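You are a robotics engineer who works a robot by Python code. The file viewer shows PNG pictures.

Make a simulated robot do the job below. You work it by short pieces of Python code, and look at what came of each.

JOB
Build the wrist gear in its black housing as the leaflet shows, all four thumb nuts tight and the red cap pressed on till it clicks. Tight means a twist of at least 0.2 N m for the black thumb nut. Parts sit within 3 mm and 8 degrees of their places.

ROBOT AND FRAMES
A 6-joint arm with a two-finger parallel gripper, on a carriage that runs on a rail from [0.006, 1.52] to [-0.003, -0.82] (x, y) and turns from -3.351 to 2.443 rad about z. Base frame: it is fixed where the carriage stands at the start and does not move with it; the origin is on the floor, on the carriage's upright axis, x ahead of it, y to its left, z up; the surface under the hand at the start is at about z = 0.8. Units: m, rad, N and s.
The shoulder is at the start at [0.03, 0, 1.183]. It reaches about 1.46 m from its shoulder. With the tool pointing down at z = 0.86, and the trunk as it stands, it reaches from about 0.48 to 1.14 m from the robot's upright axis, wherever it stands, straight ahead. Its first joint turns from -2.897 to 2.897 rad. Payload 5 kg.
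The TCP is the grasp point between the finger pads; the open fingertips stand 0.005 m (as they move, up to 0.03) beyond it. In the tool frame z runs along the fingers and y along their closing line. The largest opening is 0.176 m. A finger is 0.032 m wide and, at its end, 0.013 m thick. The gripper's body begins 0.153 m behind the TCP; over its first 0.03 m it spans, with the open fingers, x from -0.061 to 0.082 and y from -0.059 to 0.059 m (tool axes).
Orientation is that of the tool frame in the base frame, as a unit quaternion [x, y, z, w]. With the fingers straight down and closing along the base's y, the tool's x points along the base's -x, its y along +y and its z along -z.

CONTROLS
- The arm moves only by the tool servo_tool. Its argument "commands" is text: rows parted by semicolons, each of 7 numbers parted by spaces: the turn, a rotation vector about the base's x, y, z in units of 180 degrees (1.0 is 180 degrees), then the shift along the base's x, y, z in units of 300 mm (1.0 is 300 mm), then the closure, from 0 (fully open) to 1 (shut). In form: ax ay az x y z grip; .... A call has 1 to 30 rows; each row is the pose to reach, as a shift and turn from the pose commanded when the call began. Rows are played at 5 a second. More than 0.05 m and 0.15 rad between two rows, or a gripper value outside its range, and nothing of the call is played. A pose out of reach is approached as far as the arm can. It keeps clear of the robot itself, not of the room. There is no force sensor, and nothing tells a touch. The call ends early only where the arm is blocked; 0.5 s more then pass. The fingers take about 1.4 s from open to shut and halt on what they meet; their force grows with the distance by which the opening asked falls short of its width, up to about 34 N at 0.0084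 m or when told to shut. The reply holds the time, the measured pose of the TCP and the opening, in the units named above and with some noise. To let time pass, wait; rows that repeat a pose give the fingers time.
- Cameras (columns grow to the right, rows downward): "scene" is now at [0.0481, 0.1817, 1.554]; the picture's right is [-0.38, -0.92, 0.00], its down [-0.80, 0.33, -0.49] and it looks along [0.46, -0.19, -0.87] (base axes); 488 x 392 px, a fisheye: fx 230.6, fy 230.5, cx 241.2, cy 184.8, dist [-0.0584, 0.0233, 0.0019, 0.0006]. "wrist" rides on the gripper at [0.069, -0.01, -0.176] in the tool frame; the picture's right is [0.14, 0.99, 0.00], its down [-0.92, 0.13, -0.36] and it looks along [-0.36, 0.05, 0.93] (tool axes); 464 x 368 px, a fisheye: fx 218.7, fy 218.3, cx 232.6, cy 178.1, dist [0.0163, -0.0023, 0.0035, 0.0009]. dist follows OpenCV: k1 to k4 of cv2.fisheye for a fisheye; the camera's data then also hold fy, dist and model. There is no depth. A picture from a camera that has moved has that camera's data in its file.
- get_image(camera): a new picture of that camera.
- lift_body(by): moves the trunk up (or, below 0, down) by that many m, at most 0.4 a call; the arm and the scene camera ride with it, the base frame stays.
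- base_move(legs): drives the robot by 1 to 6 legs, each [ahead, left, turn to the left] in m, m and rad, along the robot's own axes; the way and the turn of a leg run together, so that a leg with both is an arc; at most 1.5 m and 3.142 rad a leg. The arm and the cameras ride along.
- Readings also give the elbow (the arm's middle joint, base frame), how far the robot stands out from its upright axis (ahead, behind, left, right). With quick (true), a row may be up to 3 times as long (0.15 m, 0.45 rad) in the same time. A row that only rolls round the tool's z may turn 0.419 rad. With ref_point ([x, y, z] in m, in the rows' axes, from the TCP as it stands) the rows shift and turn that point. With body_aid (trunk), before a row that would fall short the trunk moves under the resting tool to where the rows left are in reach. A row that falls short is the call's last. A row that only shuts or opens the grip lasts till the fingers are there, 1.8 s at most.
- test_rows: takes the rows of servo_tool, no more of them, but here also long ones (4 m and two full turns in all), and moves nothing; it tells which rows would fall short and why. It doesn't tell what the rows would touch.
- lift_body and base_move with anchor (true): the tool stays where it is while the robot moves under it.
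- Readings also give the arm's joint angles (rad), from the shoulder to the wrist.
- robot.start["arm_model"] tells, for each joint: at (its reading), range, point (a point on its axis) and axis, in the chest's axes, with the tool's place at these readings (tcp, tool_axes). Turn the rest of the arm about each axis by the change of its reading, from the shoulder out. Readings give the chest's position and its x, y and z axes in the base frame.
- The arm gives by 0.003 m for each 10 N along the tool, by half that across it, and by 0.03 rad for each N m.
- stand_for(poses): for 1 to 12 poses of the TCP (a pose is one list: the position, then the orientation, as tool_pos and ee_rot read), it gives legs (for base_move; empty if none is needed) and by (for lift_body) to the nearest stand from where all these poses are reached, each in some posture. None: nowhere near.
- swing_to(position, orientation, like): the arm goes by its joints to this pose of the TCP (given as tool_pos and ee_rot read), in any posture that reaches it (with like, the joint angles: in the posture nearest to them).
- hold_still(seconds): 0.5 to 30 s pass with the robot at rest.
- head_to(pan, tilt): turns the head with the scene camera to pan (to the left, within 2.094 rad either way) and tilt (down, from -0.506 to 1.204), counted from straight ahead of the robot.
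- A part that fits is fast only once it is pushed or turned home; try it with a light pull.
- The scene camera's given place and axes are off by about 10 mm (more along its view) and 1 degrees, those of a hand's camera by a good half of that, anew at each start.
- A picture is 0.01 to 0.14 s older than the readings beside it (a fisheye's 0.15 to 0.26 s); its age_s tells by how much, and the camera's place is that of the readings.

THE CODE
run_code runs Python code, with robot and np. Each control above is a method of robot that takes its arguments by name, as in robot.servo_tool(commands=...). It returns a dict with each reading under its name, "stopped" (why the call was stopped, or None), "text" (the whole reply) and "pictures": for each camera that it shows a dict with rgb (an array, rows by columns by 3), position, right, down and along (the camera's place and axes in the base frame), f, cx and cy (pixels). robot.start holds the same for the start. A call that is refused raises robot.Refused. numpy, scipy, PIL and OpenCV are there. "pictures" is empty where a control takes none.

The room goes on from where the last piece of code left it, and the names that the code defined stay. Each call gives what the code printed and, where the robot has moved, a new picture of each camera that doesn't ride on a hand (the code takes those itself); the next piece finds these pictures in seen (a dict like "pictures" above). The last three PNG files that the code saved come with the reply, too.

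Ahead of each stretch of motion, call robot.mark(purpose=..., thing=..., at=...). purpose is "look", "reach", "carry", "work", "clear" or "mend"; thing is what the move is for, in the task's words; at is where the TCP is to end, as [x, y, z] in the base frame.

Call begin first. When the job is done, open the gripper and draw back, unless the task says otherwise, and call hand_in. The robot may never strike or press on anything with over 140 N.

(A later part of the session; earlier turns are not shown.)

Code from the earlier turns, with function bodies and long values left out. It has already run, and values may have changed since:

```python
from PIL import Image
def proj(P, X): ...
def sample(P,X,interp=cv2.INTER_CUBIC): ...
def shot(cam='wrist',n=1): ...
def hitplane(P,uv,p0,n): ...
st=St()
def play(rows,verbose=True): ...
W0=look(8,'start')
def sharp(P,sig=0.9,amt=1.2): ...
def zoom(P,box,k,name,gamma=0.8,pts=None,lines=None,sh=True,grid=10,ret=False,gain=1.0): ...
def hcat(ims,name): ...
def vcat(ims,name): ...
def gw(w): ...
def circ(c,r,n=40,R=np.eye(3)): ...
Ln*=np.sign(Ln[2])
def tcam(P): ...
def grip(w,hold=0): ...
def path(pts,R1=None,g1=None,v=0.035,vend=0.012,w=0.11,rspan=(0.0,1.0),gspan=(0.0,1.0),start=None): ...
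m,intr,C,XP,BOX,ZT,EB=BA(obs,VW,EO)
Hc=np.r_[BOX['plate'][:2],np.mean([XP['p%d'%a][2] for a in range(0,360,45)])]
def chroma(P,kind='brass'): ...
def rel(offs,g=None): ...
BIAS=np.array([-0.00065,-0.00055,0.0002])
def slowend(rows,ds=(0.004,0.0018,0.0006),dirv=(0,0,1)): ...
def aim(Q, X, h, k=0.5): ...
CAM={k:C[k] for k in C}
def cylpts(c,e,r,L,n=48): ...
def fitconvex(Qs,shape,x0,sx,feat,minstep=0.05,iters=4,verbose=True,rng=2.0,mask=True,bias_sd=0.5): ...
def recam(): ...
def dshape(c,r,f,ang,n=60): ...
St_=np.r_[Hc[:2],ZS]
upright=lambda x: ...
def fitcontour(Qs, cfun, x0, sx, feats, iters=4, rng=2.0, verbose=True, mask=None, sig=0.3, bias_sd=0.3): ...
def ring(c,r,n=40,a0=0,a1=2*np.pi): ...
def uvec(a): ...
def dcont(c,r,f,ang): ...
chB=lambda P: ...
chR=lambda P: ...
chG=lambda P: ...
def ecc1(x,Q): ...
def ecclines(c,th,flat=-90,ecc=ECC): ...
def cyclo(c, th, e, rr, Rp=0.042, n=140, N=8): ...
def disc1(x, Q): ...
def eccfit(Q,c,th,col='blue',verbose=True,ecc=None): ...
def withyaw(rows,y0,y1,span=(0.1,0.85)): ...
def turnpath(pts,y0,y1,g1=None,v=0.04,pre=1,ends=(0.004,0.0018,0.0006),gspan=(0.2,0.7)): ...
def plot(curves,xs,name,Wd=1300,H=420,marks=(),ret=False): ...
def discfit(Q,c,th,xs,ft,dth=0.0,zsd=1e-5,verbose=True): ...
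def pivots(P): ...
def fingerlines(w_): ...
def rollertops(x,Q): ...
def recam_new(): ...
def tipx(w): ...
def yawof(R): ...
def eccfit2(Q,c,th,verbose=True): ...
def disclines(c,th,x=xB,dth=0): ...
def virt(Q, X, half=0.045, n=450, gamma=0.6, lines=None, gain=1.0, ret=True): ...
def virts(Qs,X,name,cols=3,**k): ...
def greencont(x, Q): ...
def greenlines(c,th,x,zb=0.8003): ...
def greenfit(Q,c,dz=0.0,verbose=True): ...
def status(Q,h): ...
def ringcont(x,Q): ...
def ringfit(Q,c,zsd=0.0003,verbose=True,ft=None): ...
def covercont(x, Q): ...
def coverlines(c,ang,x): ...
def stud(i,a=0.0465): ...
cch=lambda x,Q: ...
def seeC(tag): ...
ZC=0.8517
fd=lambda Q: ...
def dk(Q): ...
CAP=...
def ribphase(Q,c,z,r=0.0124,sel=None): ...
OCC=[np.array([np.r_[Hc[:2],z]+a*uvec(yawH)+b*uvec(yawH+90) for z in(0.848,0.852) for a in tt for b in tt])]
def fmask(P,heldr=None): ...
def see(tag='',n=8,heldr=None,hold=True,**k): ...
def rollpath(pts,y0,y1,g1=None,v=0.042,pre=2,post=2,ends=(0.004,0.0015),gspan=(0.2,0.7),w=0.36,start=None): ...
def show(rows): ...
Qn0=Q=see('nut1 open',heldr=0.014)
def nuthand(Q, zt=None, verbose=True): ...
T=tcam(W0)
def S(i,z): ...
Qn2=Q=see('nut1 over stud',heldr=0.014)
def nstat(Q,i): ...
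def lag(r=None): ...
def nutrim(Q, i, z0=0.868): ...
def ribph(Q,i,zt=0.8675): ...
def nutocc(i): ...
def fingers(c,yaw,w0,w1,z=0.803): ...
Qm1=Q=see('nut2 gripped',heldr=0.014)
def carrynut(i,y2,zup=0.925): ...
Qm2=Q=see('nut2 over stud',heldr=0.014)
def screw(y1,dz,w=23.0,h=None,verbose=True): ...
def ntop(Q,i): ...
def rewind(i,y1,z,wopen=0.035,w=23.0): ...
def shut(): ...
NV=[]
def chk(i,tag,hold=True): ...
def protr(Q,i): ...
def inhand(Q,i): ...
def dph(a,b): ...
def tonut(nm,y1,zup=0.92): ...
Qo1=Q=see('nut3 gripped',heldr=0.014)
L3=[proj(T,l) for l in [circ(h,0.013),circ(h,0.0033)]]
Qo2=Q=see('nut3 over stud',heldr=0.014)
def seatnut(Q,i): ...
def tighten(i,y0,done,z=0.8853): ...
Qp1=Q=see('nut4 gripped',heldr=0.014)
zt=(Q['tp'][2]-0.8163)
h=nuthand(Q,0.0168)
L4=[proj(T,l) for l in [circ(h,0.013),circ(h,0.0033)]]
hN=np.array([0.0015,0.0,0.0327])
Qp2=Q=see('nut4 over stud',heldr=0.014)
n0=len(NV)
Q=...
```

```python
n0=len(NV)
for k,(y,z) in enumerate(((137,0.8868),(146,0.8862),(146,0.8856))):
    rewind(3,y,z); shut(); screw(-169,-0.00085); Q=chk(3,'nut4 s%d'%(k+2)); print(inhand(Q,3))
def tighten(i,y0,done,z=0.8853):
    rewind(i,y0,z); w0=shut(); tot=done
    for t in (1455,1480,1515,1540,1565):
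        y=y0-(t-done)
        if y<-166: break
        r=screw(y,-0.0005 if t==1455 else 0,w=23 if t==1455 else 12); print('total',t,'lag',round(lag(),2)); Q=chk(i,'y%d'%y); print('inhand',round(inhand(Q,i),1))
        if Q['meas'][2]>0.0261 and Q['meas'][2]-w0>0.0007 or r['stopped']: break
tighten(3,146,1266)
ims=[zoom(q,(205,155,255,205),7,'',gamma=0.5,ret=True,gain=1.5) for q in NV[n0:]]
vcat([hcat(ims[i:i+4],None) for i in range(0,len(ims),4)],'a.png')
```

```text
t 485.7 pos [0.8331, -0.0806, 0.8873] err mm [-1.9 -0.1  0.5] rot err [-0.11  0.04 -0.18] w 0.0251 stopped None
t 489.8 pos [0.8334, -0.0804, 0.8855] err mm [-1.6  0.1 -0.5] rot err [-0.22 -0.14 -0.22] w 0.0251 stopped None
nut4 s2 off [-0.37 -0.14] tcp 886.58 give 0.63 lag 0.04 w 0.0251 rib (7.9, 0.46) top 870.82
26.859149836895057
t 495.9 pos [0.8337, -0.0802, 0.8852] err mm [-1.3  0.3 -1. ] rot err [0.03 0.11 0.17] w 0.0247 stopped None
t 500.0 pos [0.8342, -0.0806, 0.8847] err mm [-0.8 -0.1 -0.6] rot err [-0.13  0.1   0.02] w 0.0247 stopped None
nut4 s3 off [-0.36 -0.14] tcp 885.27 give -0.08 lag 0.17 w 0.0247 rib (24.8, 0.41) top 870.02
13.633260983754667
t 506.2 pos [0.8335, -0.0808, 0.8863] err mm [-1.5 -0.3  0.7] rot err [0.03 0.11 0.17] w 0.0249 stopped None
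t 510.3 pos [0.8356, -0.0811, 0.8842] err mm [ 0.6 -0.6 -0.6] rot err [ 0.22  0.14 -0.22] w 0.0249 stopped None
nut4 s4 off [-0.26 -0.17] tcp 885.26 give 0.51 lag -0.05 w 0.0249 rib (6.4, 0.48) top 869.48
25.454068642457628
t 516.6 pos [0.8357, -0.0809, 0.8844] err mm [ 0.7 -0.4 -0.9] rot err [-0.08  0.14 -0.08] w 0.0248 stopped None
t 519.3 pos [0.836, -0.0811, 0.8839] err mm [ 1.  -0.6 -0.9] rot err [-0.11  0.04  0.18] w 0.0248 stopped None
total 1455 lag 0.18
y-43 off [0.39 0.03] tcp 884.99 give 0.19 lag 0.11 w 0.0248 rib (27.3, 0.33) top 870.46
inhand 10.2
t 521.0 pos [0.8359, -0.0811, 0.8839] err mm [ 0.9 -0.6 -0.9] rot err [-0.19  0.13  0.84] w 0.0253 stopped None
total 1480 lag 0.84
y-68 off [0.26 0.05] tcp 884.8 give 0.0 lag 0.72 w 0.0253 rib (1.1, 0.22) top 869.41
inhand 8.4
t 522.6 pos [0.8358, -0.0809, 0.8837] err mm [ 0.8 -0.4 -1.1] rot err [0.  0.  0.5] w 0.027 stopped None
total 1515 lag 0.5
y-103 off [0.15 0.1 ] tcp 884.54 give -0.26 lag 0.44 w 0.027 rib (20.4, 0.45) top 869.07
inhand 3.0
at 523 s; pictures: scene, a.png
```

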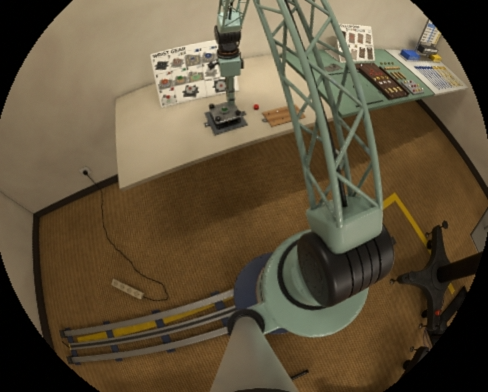

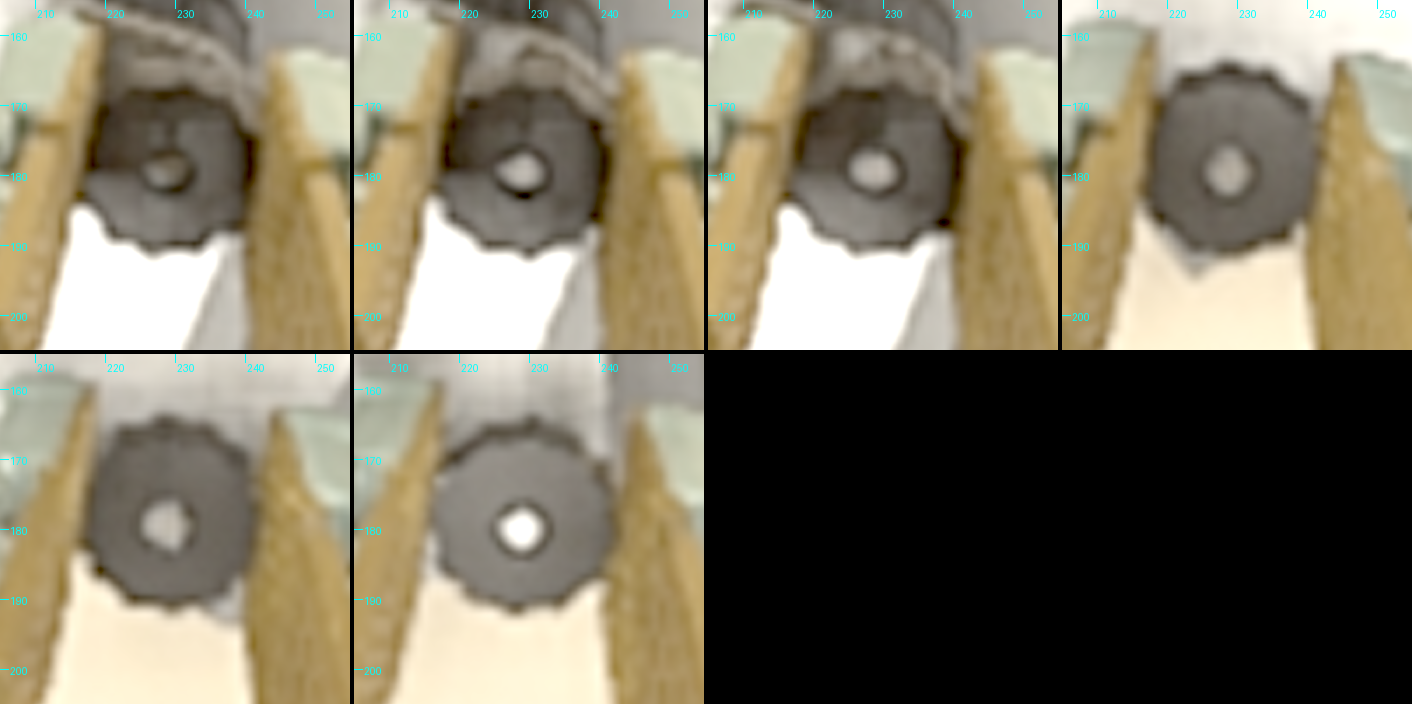

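```python
OCC.append(nutocc(3))
def leafview(Q,uv,hw=0.05,hh=0.04,n=520,gamma=1.0):
    X=hitplane(Q,np.array(uv,float),XP['L26'],Ln); a=np.linspace(-hw,hw,n); b=np.linspace(-hh,hh,int(n*hh/hw))
    u=np.cross([0,0,1.],Ln); u/=np.linalg.norm(u); u*=-np.sign(u[1]); v=np.cross(Ln,u); v*=-np.sign(v[2])
    G=X+a[None,:,None]*u+b[:,None,None]*v; return Image.fromarray(np.clip(sample(sharp(Q,0.9,0.8),G),0,255).astype(np.uint8)),X
a,X1=leafview(Qp2,(78,47),0.06,0.045); b,X2=leafview(Qm2,(78,30),0.05,0.0375)
c,_=leafview(CAM['2'],proj(CAM['2'],X1),0.06,0.045); d,_=leafview(CAM['2'],proj(CAM['2'],X2),0.05,0.0375)
vcat([hcat([a,b],None),hcat([c,d],None)],'a.png')
Xs=np.r_[Hc[:2],0.868]
Ls=[circ(np.r_[Hc[:2],0.8755],0.005),circ(np.r_[Hc[:2],0.8665],0.013),circ(np.r_[Hc[:2],0.8641],0.023)]
vcat([hcat([virt(q,Xs,half=0.028,n=420,gamma=0.8,lines=l) for q in (Qm1,Qo1,Qp1)],None) for l in (None,Ls)],'b.png')
Qs=[Qn0,Qn2,Qo2,Qp2,Qp1,NV[-1]]
CAP2=fitconvex(Qs[:5],upright,CAP,[0.005,0.005,1e-5,0.003,0.002],lambda Q:chroma(Q,'orange'),minstep=0.08,rng=3.0,bias_sd=0.15,iters=4)
```

```text
fit [ 0.80236 -0.19897  0.8003   0.81409  0.01301] sd [5.0e-05 5.0e-05 1.0e-05 1.3e-04 1.0e-04] bias [ 0.04  0.13 -0.05 -0.08 -0.06] n [58, 46, 42, 43, 50] med 0.19
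at 523 s; pictures: a.png, b.png
```

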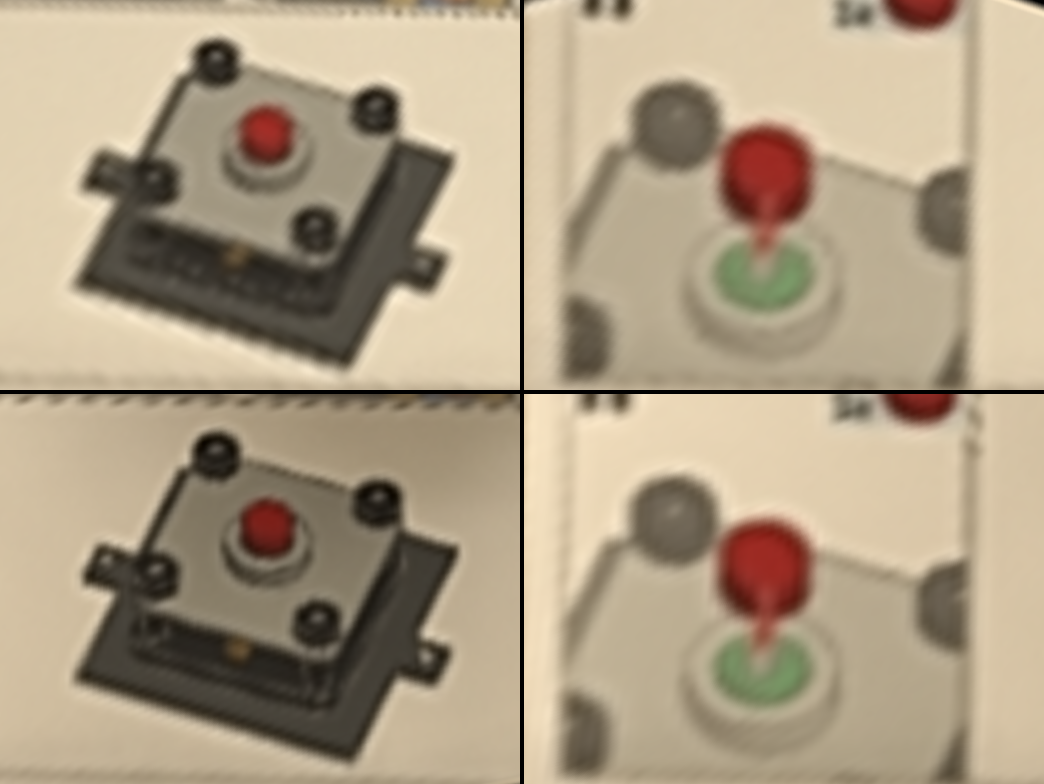

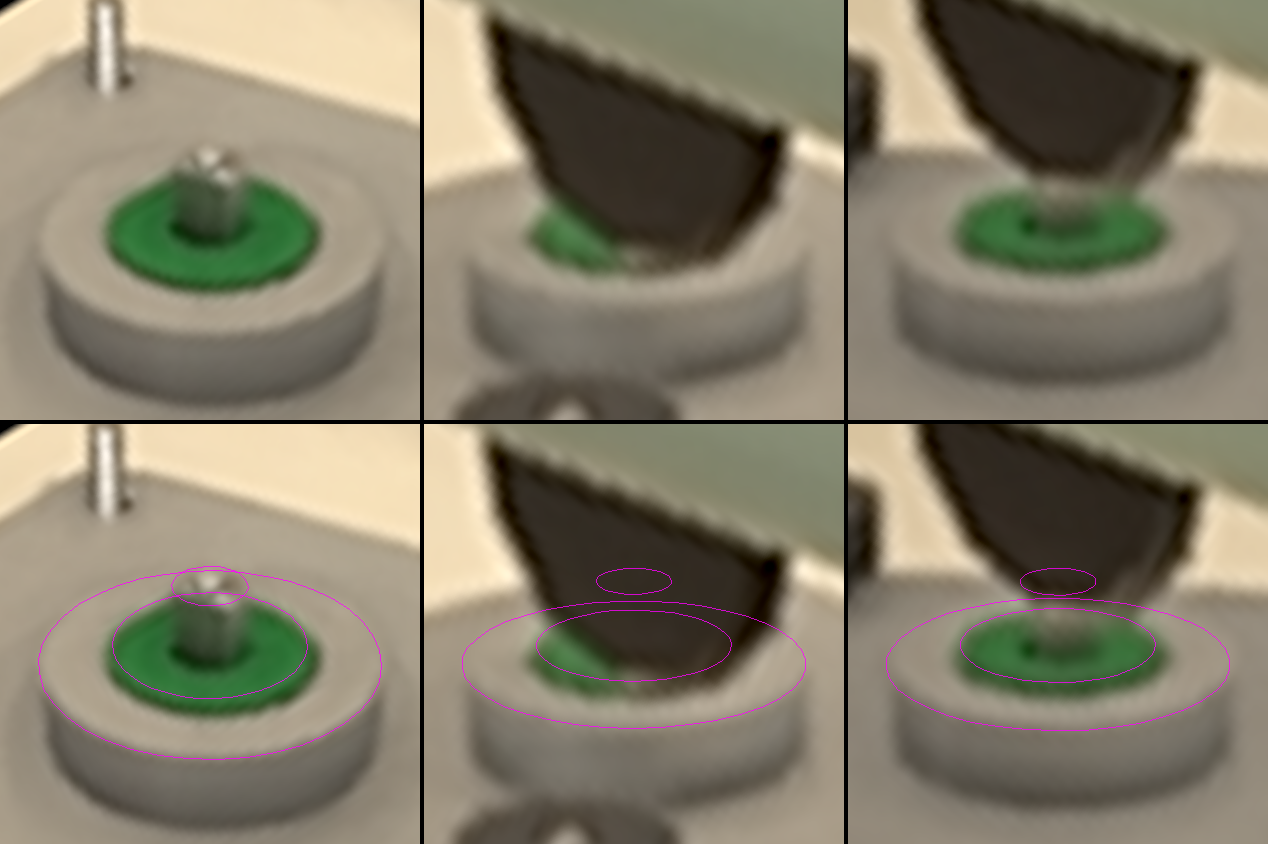

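```python
cp=np.array([0.80232,-0.19903,0.8003])
pg=np.r_[cp[:2],0.8323]-BIAS
robot.mark(purpose='clear',thing='black thumb nut',at=list(map(float,st.p+[0,0,0.03])))
play([(st.p.copy(),st.R,gw(0.040))]*2,False)
rows=rollpath([np.r_[st.p[:2],0.922],np.r_[pg[:2],0.905],pg],st.yaw,-90,gw(0.040),pre=1,post=2,w=0.147,v=0.036)
show(rows)
robot.mark(purpose='reach',thing='red cap',at=list(map(float,pg)))
play(rows); st.yaw=-90
Qr0=Q=see('cap open',heldr=0.014)
print(np.round((cp-Q['tp'])@Q['tR']*1e3,2))
zoom(Q,(0,0,464,368),2.5,'a.png',lines=[proj(Q,l) for l in [circ(np.r_[cp[:2],0.8143],0.013)]],grid=0)
```

```text
[ 0.835  -0.0805  0.9037] -103.0 40.0
[ 0.8312 -0.0945  0.9198] -101.4 40.0
[ 0.8233 -0.1233  0.9158] -98.1 40.0
[ 0.8149 -0.1543  0.9114] -94.9 40.0
[ 0.8066 -0.185   0.9054] -91.6 40.0
[ 0.803  -0.1984  0.8806] -90.0 40.0
[ 0.803  -0.1985  0.855 ] -90.0 40.0
[ 0.803  -0.1985  0.8361] -90.0 40.0
[ 0.803  -0.1985  0.8336] -90.0 40.0
[ 0.803  -0.1985  0.8321] -90.0 40.0
t 526.1 pos [0.801, -0.1999, 0.8325] err mm [-2.  -1.4  0.4] rot err [-0.24 -0.08  0.16] w 0.0398 stopped None
loc v144 true-cmd [-1.82 -0.97  0.09] [-0.08 -0.17  0.1 ] true-read [ 0.25  0.45 -0.51] sd [0.17 0.08 0.15] edges 47 0.06 pts 3 0.05
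[ 0.46  1.08 31.89]
at 527 s; pictures: scene, a.png
```

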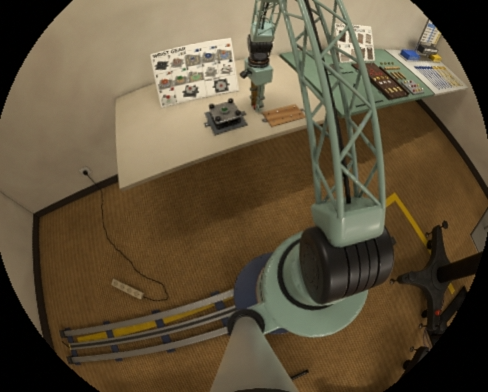

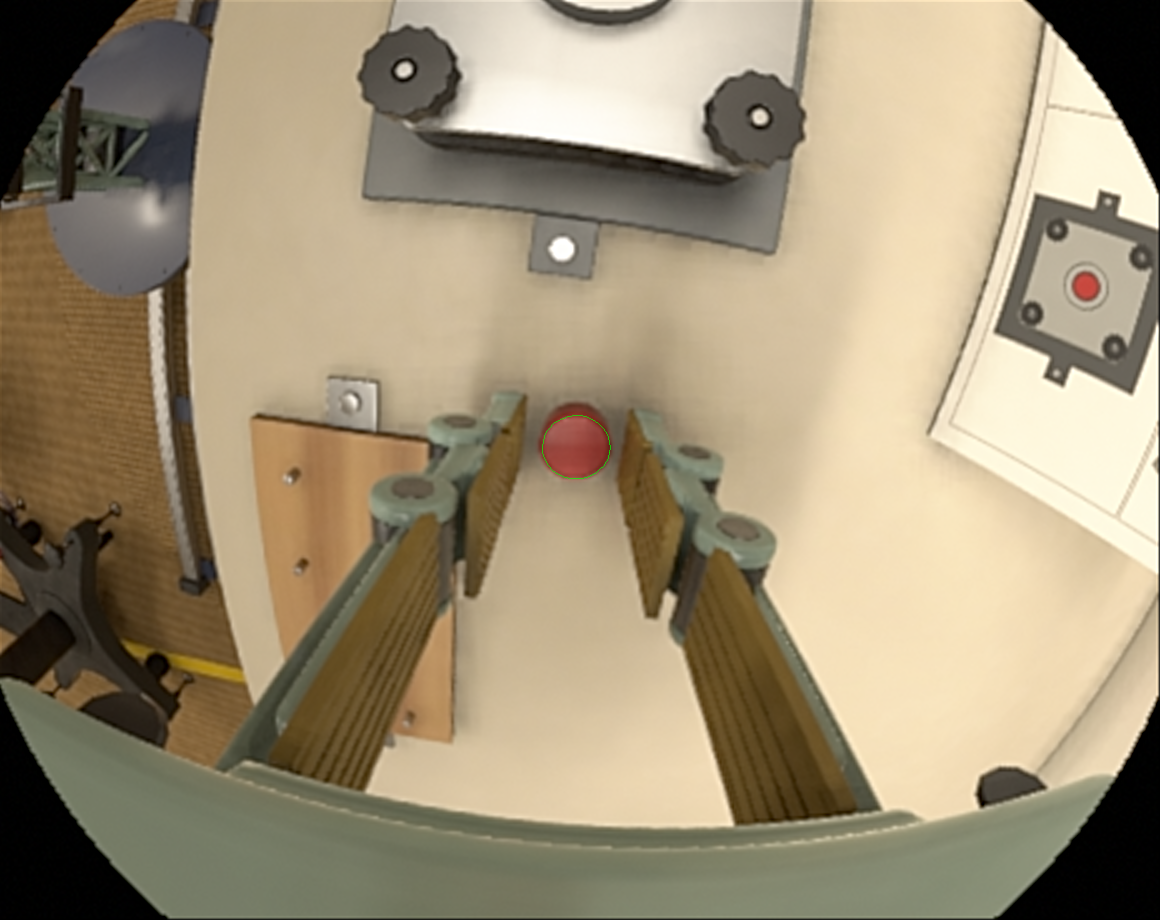

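```python
grip(0.014,1)
Qr1=Q=see('cap gripped',heldr=0.014)
def caphand(Q,x0,sx):
    Tq={**tcam(W0),'rgb':Q['rgb'],'meas':Q['meas']}
    def mk(q):
        mm=np.zeros((368,464),np.uint8); uv=proj(Tq,np.array([x0[0],x0[1],0.025]))
        u,v=np.meshgrid(np.arange(464)-uv[0],np.arange(368)-uv[1]); a=np.abs(-u*0.14+v*0.99)/np.hypot(u,v+1e-6); return (a>0.45).astype(np.uint8)
    shape=lambda x:cylpts(np.r_[x[:2],x[2]-0.007],np.array([0,0,1.]),x[3],0.014)
    red=lambda P:(lambda a:(a[...,0]-a[...,1])/(a[...,0]+a[...,1]+20))(np.asarray(P['rgb'],np.float32))
    return fitconvex([Tq],shape,np.array(x0),sx,red,minstep=0.06,rng=3.0,mask=mk,bias_sd=0.1)
zb=Q['tp'][2]-0.8003; print(zb,Q['meas'][2])
xr=caphand(Q,[0.0005,0,zb,0.013],[0.002,0.002,1e-5,0.001])
Lr=[proj(T,l) for l in [circ([xr[0],xr[1],zb],xr[3]),circ([xr[0],xr[1],zb-0.014],xr[3])]]
zoom(Q,(200,150,260,210),12,'a.png',lines=Lr,gamma=0.7)
```

```text
t 527.6 pos [0.8009, -0.1999, 0.8327] err mm [-2.1 -1.4  0.6] rot err [-0.24 -0.08  0.16] w 0.0277 stopped None
loc v145 true-cmd [-1.81 -0.96  0.06] [-0.09 -0.17  0.1 ] true-read [ 0.26  0.46 -0.44] sd [0.17 0.08 0.14] edges 51 0.06 pts 3 0.05
0.03185986002293706 0.0277
fit [ 0.00029 -0.00025  0.03186  0.01305] sd [8.0e-05 1.1e-04 1.0e-05 1.2e-04] bias [0.] n [44] med 0.15
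at 528 s; pictures: scene, a.png
```

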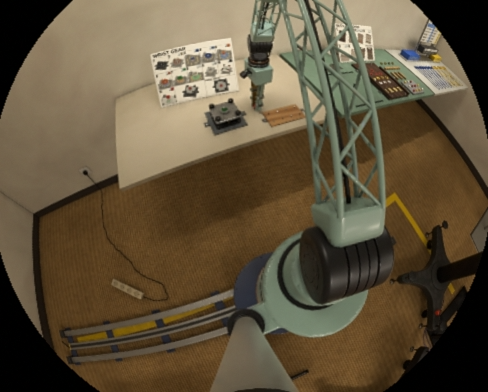

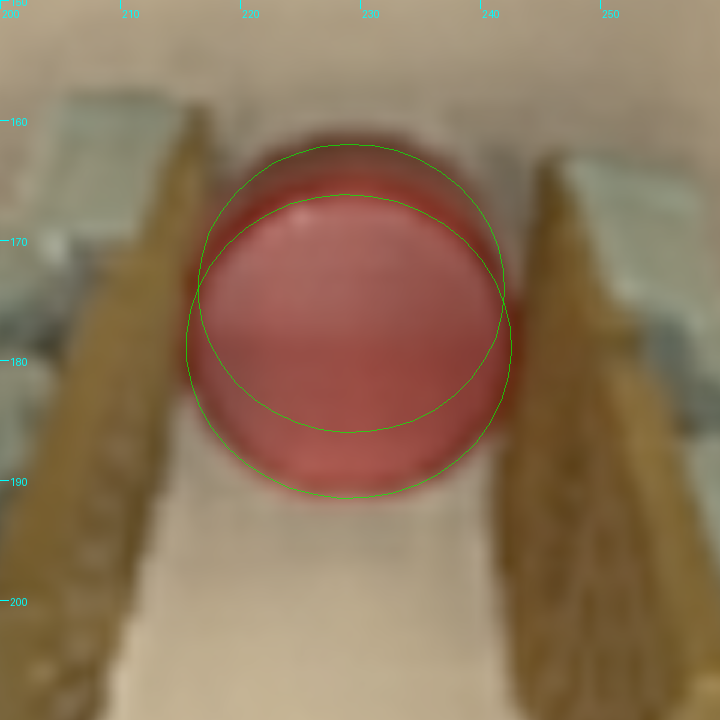

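```python
hR=np.array([0.0004,-0.0001,0.0319]); print(St_,Hc)
Sx=np.r_[Hc[:2],0.8805]
ph=Sx-st.R@hR-BIAS
robot.mark(purpose='carry',thing='red cap',at=list(map(float,np.r_[Hc[:2],0.903])))
r0=[(st.p+[0,0,0.003],st.R,st.g),(st.p+[0,0,0.012],st.R,st.g)]
rows=r0+slowend(path([np.r_[st.p[:2],0.922],np.r_[ph[:2],0.928],ph],v=0.033,start=r0[1]),ds=(0.003,0.001))
show(rows); play(rows)
Qr2=Q=see('cap over shaft',heldr=0.015)
def cstat(Q):
    c=Q['tp']+Q['tR']@hR; print('off',np.round((c-Hc)[:2]*1e3,2),'bottom z',round(c[2]*1e3,2),'give',round((Q['tp']-st.p)[2]*1e3,2),'read give',round((Q['meas'][0]-st.p)[2]*1e3,2),'w',Q['meas'][2])
    return caphand(Q,[0.0005,0,zb,0.013],[0.002,0.002,1e-5,0.001])
cstat(Q)
zoom(Q,(130,70,340,260),5,'a.png',lines=Lr+[proj(Q,circ(S(i,0.869),0.003)) for i in range(4)]+[proj(Q,circ(np.r_[Hc[:2],0.8641],0.023))],gamma=0.8)
```

```text
[ 0.78792835 -0.03395568  0.8755    ] [ 0.78792835 -0.03395568  0.84236846]
[ 0.803  -0.1985  0.8351] -90.0 14.0
[ 0.803  -0.1985  0.8441] -90.0 14.0
[ 0.803  -0.1985  0.86  ] -90.0 14.0
[ 0.803  -0.1985  0.8878] -90.0 14.0
[ 0.8023 -0.1904  0.9175] -90.0 14.0
[ 0.7996 -0.1597  0.9234] -90.0 14.0
[ 0.7968 -0.1278  0.9246] -90.0 14.0
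[ 0.7941 -0.0958  0.9257] -90.0 14.0
[ 0.7913 -0.0639  0.9269] -90.0 14.0
[ 0.7889 -0.0366  0.9269] -90.0 14.0
[ 0.7887 -0.0338  0.9152] -90.0 14.0
[ 0.7887 -0.0338  0.9132] -90.0 14.0
[ 0.7887 -0.0338  0.9122] -90.0 14.0
t 531.1 pos [0.7866, -0.0338, 0.9124] err mm [-2.1  0.   0.2] rot err [-0.08  0.08  0.16] w 0.0277 stopped None
loc v146 true-cmd [-1.35 -0.61 -0.18] [-0.03  0.03  0.1 ] true-read [ 0.63 -0.62 -0.28] sd [0.17 0.11 0.22] edges 79 0.1 pts 34 0.05
off [-0.72 -0.08] bottom z 880.11 give -0.18 read give 0.1 w 0.0277
fit [ 1.190e-03 -7.000e-05  3.186e-02  1.340e-02] sd [8.0e-05 1.2e-04 1.0e-05 1.2e-04] bias [0.01] n [45] med 0.21
at 532 s; pictures: scene, a.png
```

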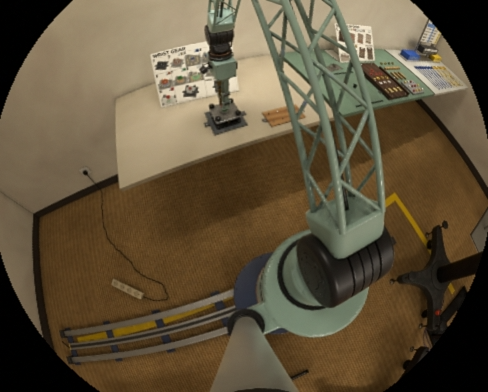

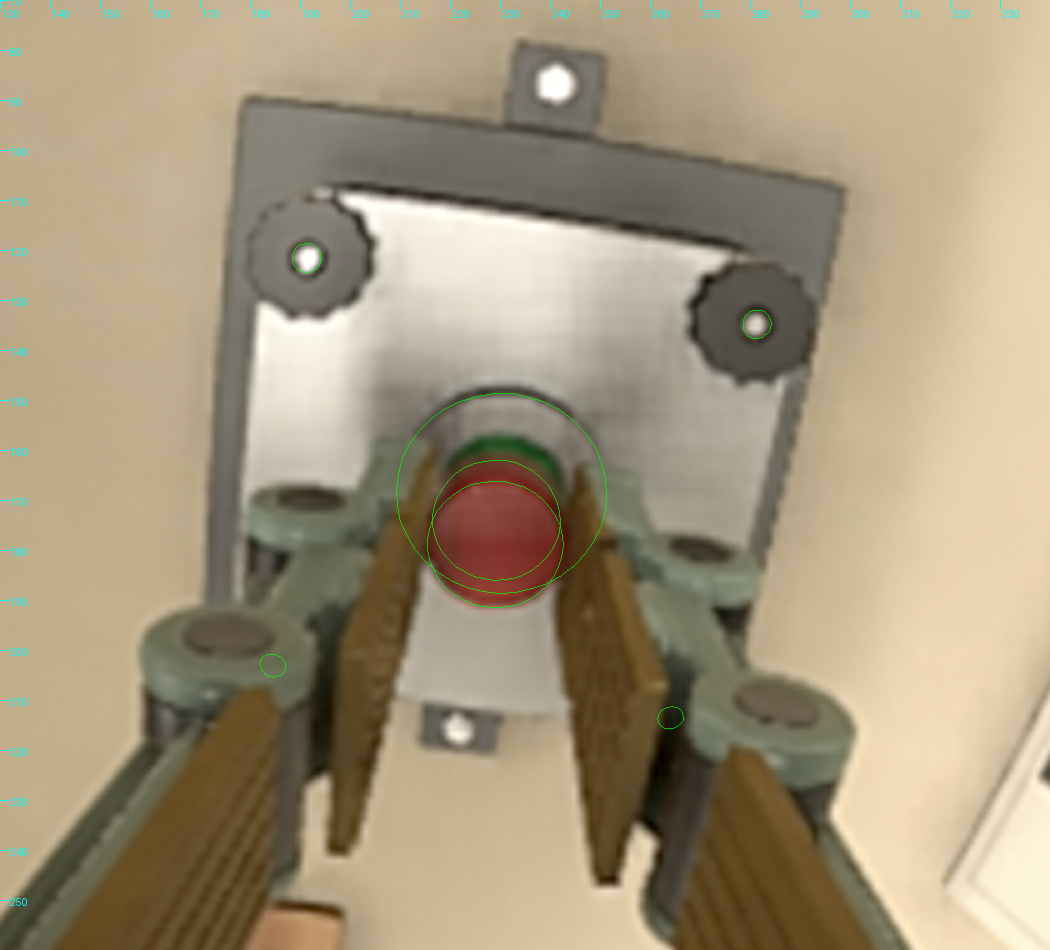

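```python
d=aim(Qr2,Sx,hR,0.7); d[2]=0; print(d*1e3)
rel([d+[0,0,-0.0015],d+[0,0,-0.0035],d+[0,0,-0.006],d+[0,0,-0.0085]])
Qr3=Q=see('cap entering',heldr=0.015); cstat(Q)
hcat([zoom(q,(200,150,260,210),8,'',lines=Lr,gamma=0.7,ret=True) for q in (Qr2,Qr3)],'a.png')
```

```text
[0.50681364 0.06431466 0.        ]
t 532.7 pos [0.7893, -0.0332, 0.9035] err mm [ 0.1  0.5 -0.2] rot err [-0.08  0.08  0.16] w 0.0277 stopped None
loc v147 true-cmd [-0.58 -0.51 -0.25] [-0.03  0.07  0.1 ] true-read [-0.5  -1.05 -0.15] sd [0.16 0.11 0.22] edges 77 0.1 pts 32 0.05
off [0.53 0.09] bottom z 871.55 give -0.25 read give -0.1 w 0.0277
fit [ 0.0007  -0.00026  0.03186  0.01307] sd [8.0e-05 1.1e-04 1.0e-05 1.2e-04] bias [0.] n [44] med 0.15
at 533 s; pictures: scene, a.png
```

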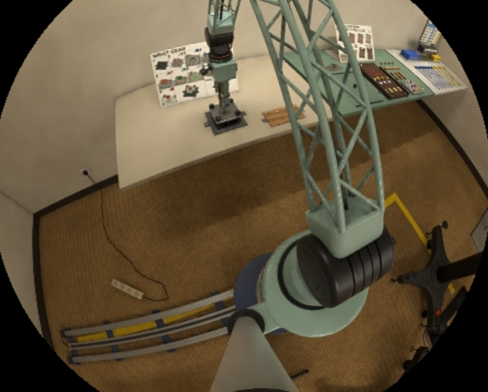

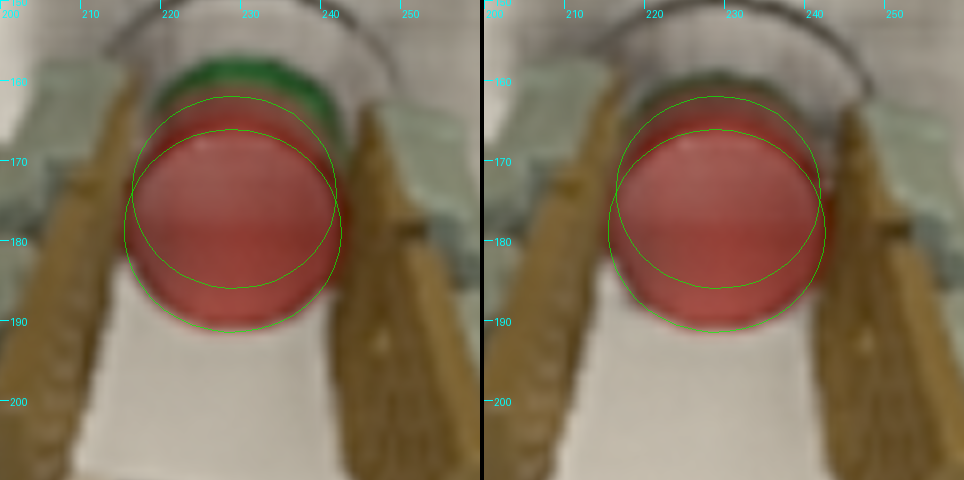

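```python
robot.mark(purpose='work',thing='red cap',at=list(map(float,np.r_[Hc[:2],0.898])))
d=np.array([-0.0003,0,0])
rel([d+[0,0,-0.002],d+[0,0,-0.004],d+[0,0,-0.006],d+[0,0,-0.0075]])
Qr4=Q=see('cap press1',heldr=0.015); cstat(Q)
hcat([zoom(q,(200,150,260,210),8,'',lines=Lr,gamma=0.7,ret=True) for q in (Qr3,Qr4)],'a.png')
```

```text
t 534.2 pos [0.7869, -0.0345, 0.9005] err mm [-2.  -0.8  4.3] rot err [-0.24  0.08  0.16] w 0.0277 stopped None
loc v148 true-cmd [-0.82 -0.89  2.81] [-0.06 -0.08  0.09] true-read [ 0.16 -0.13  0.41] sd [0.15 0.11 0.22] edges 76 0.11 pts 32 0.06
off [ 0.07 -0.3 ] bottom z 867.11 give 2.81 read give 2.4 w 0.0277
fit [ 0.00081 -0.00014  0.03186  0.01327] sd [9.0e-05 1.2e-04 1.0e-05 1.2e-04] bias [0.01] n [45] med 0.17
at 535 s; pictures: scene, a.png
```

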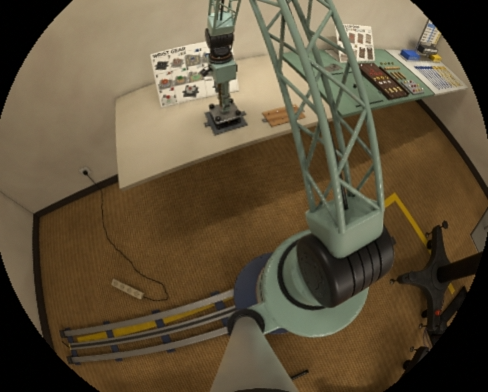

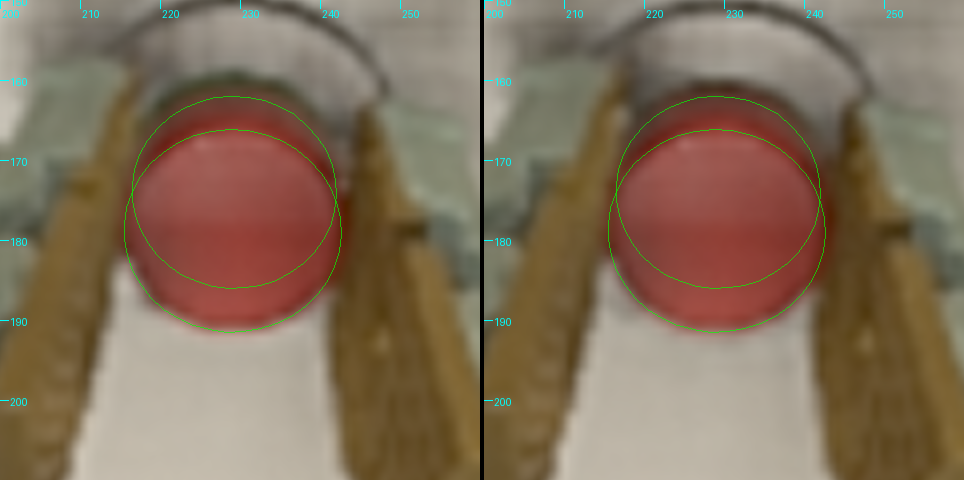

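```python
rel([[0,0,-0.0015],[0,0,-0.003],[0,0,-0.004]])
Qr5=Q=see('cap press2',heldr=0.015); cstat(Q)
hcat([zoom(q,(200,150,260,210),8,'',lines=Lr,gamma=0.7,ret=True) for q in (Qr4,Qr5)],'a.png')
```

```text
t 535.5 pos [0.7879, -0.0345, 0.8986] err mm [-1.  -0.8  6.4] rot err [-0.08 -0.08 -0.  ] w 0.0277 stopped None
loc v149 true-cmd [-0.78 -0.91  6.81] [-0.01 -0.03  0.07] true-read [ 0.2  -0.15  0.41] sd [0.15 0.11 0.22] edges 77 0.1 pts 31 0.05
off [ 0.09 -0.3 ] bottom z 867.11 give 6.81 read give 6.4 w 0.0277
fit [ 0.00085 -0.0001   0.03186  0.01328] sd [8.0e-05 1.1e-04 1.0e-05 1.2e-04] bias [0.01] n [45] med 0.15
at 536 s; pictures: scene, a.png
```

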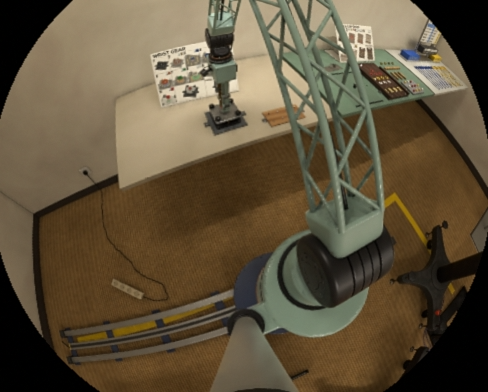

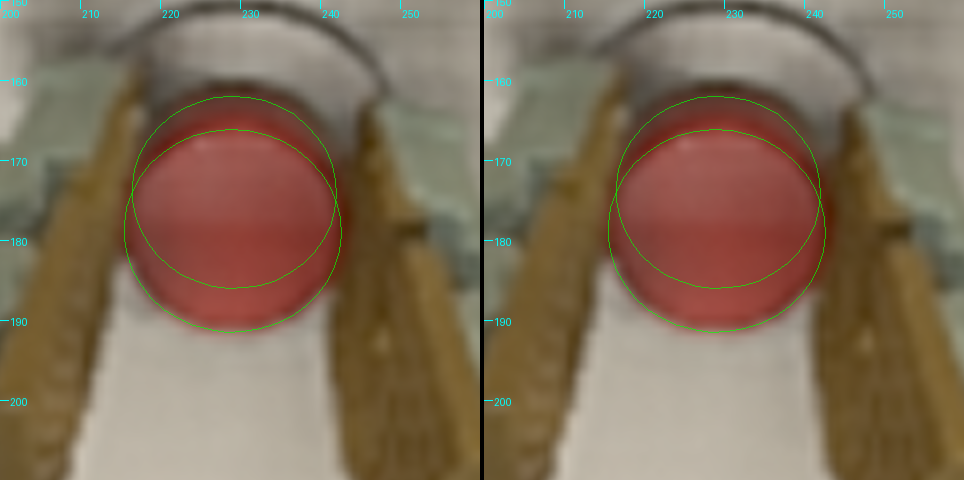

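```python
rel([[0,0,0.003],[0,0,0.006],[0,0,0.008],[0,0,0.009]])
Qr6=Q=see('cap pull',heldr=0.015); cstat(Q)
hcat([zoom(q,(200,145,260,205),8,'',lines=Lr,gamma=0.7,ret=True) for q in (Qr5,Qr6)],'a.png')
```

```text
t 536.9 pos [0.7879, -0.0345, 0.8987] err mm [-1.  -0.8 -2.5] rot err [-0.08 -0.08 -0.  ] w 0.0277 stopped None
loc v150 true-cmd [-0.78 -0.88 -2.2 ] [-0.02 -0.02  0.04] true-read [ 0.21 -0.12  0.3 ] sd [0.15 0.11 0.22] edges 77 0.09 pts 31 0.05
off [ 0.09 -0.28] bottom z 867.1 give -2.2 read give -2.5 w 0.0277
fit [ 0.00084 -0.00011  0.03186  0.01329] sd [9.0e-05 1.2e-04 1.0e-05 1.2e-04] bias [0.01] n [45] med 0.17
at 537 s; pictures: scene, a.png
```

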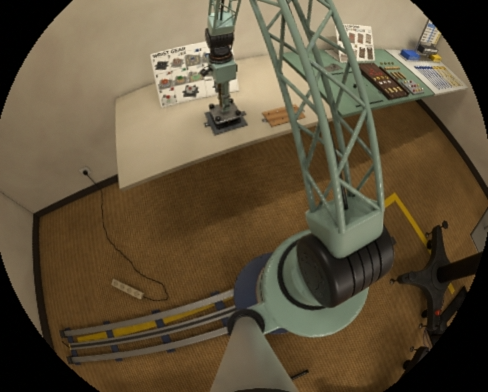

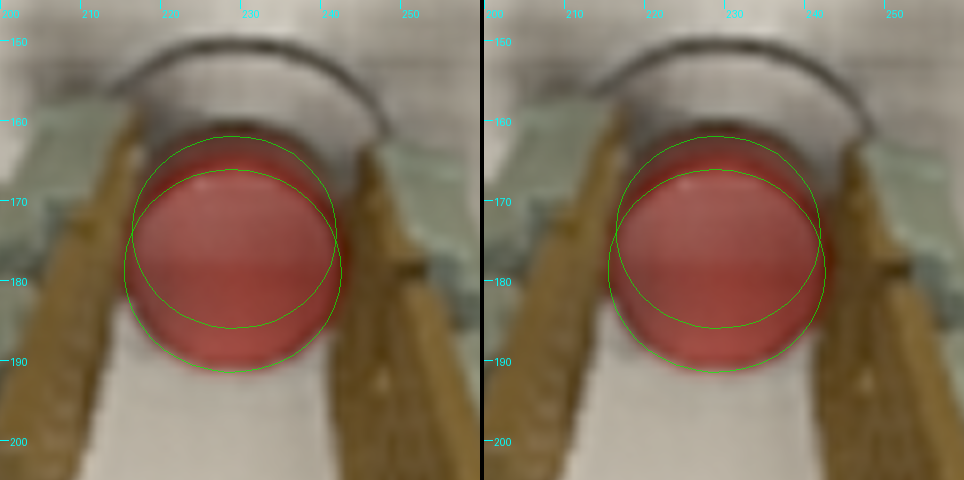

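```python
pe=np.array([0.69,-0.034,0.99])
robot.mark(purpose='clear',thing='red cap',at=list(map(float,pe)))
play([(st.p.copy(),st.R,gw(0.046))]*2)
rows=path([st.p+[0,0,0.06],pe],g1=0.0,v=0.035,gspan=(0.1,1.0))
show(rows); play(rows)
Qf=Q=see('final',heldr=0)
zoom(Q,(0,0,464,368),2.5,'a.png',grid=0)
Lf=[circ(S(i,ZC+0.016),0.013) for i in range(4)]+[circ(np.r_[Hc[:2],0.8671],0.014),circ(np.r_[Hc[:2],0.8811],0.0135)]
hcat([virt(Q,np.r_[Hc[:2],0.85],half=0.1,n=700,gamma=0.8,lines=l) for l in (None,Lf)],'b.png')
P=shot('scene',6); zoom(P,(100,20,340,200),5,'c.png',grid=0)
```

```text
t 538.4 pos [0.7868, -0.0344, 0.9013] err mm [-2.1 -0.7  0.1] rot err [-0.08 -0.08 -0.  ] w 0.0456 stopped None
[ 0.7889 -0.0337  0.9162] -90.0 46.0
[ 0.7886 -0.0337  0.941 ] -90.0 62.2
[ 0.7796 -0.0338  0.9604] -90.0 83.5
[ 0.7627 -0.0338  0.9688] -90.0 104.8
[ 0.7449 -0.0339  0.974 ] -90.0 126.1
[ 0.7259 -0.0339  0.9796] -90.0 147.4
[ 0.7043 -0.034   0.9858] -90.0 167.1
[ 0.69  -0.034  0.99 ] -90.0 176.0
t 540.5 pos [0.6886, -0.034, 0.9903] err mm [-1.4  0.   0.3] rot err [ 0.   -0.32 -0.  ] w 0.1754 stopped None
loc v151 true-cmd [ 0.03 -1.06  0.61] [ 0.11 -0.04  0.05] true-read [ 1.73 -0.26 -0.39] sd [0.26 0.23 0.35] edges 151 0.1 pts 26 0.06
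at 541 s; pictures: scene, a.png, b.png, c.png
```

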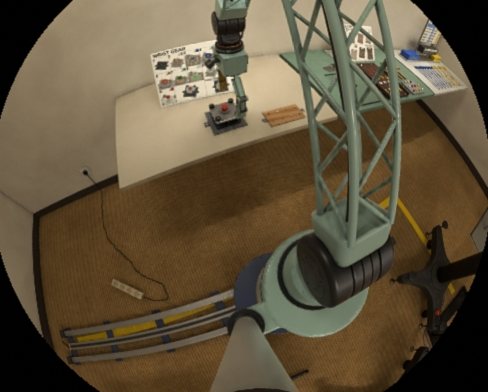

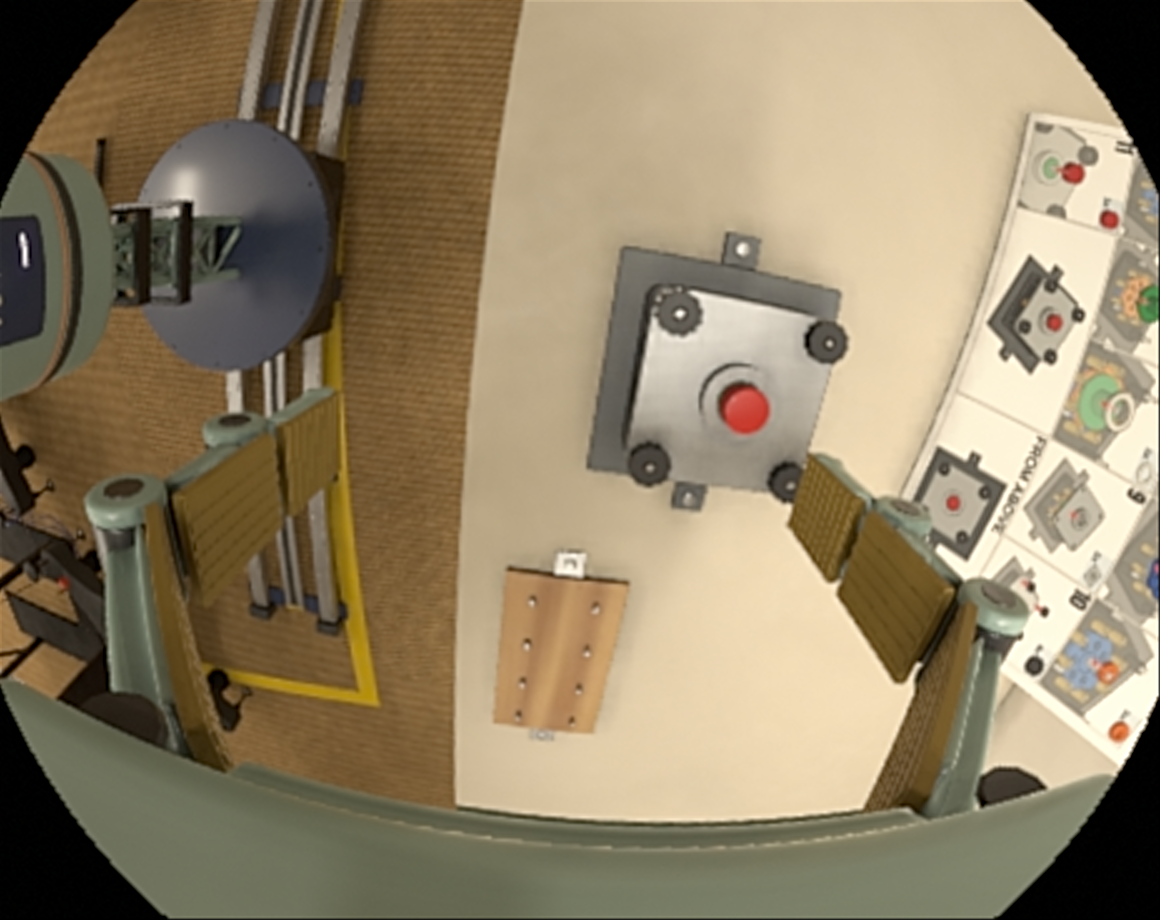

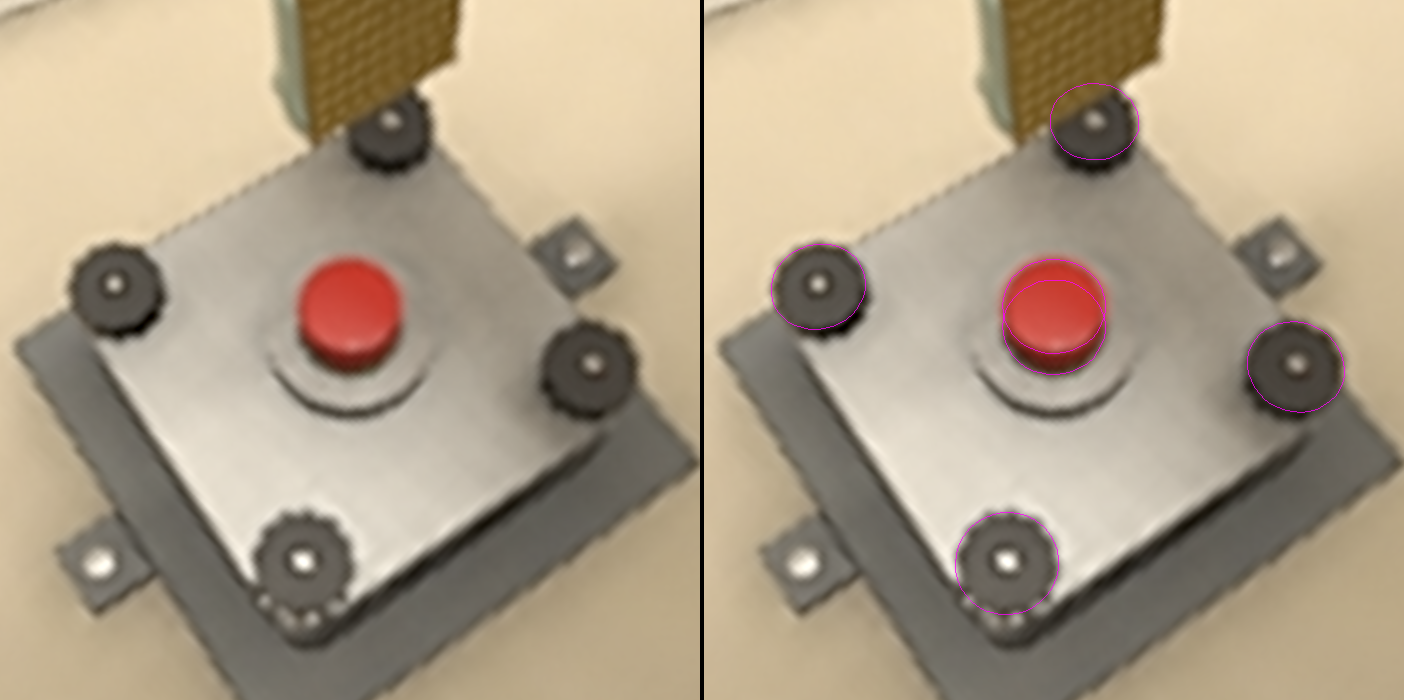

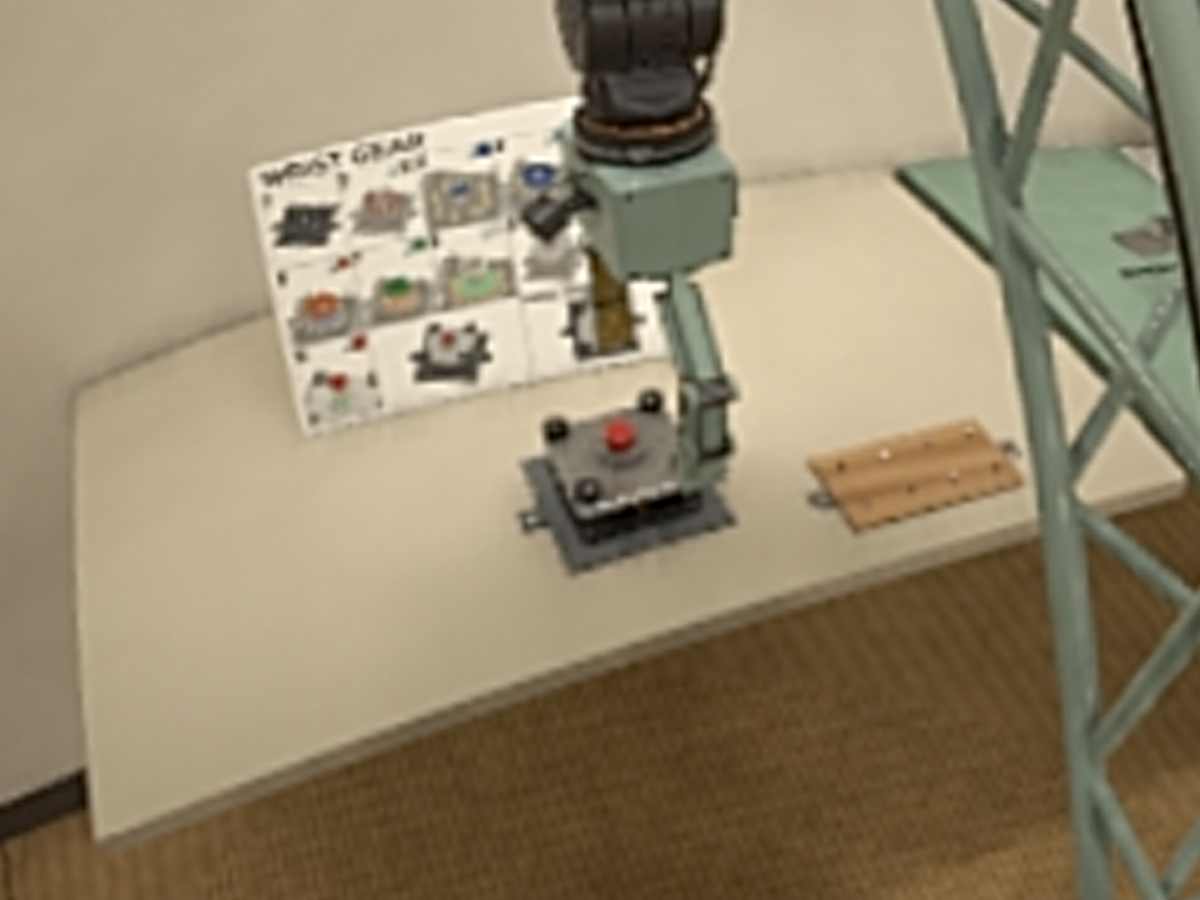

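```python
for i,ref,Qs in [(2,7.5,[Qo2,Qr0,Qr1]),(0,27.6,[Qo2,Qr2,Qr6]),(1,20.6,[Qr2,Qr6]),(3,20.4,[Qr0,Qr1])]:
    print('stud',i,'when tightened',ref,'later',[(ribph(q,i),ribphase(q,S(i,0),0.8677)) for q in Qs])
```

```text
stud 2 when tightened 7.5 later [((7.8, 0.37), (7.9, 7.8)), ((7.2, 0.52), (7.4, 13.0)), ((7.1, 0.51), (7.4, 13.5))]
stud 0 when tightened 27.6 later [((0.0, 0.0), (25.9, 2.0)), ((27.6, 0.19), (25.8, 3.7)), ((24.5, 0.41), (26.1, 3.9))]
stud 1 when tightened 20.6 later [((23.8, 0.38), (18.5, 5.1)), ((22.5, 0.26), (18.4, 4.3))]
stud 3 when tightened 20.4 later [((17.4, 0.66), (18.9, 14.6)), ((17.4, 0.64), (18.8, 14.9))]
at 541 s; pictures: none, as the robot has not moved
```

Request:
hand_in()

```text
Handed in.
```

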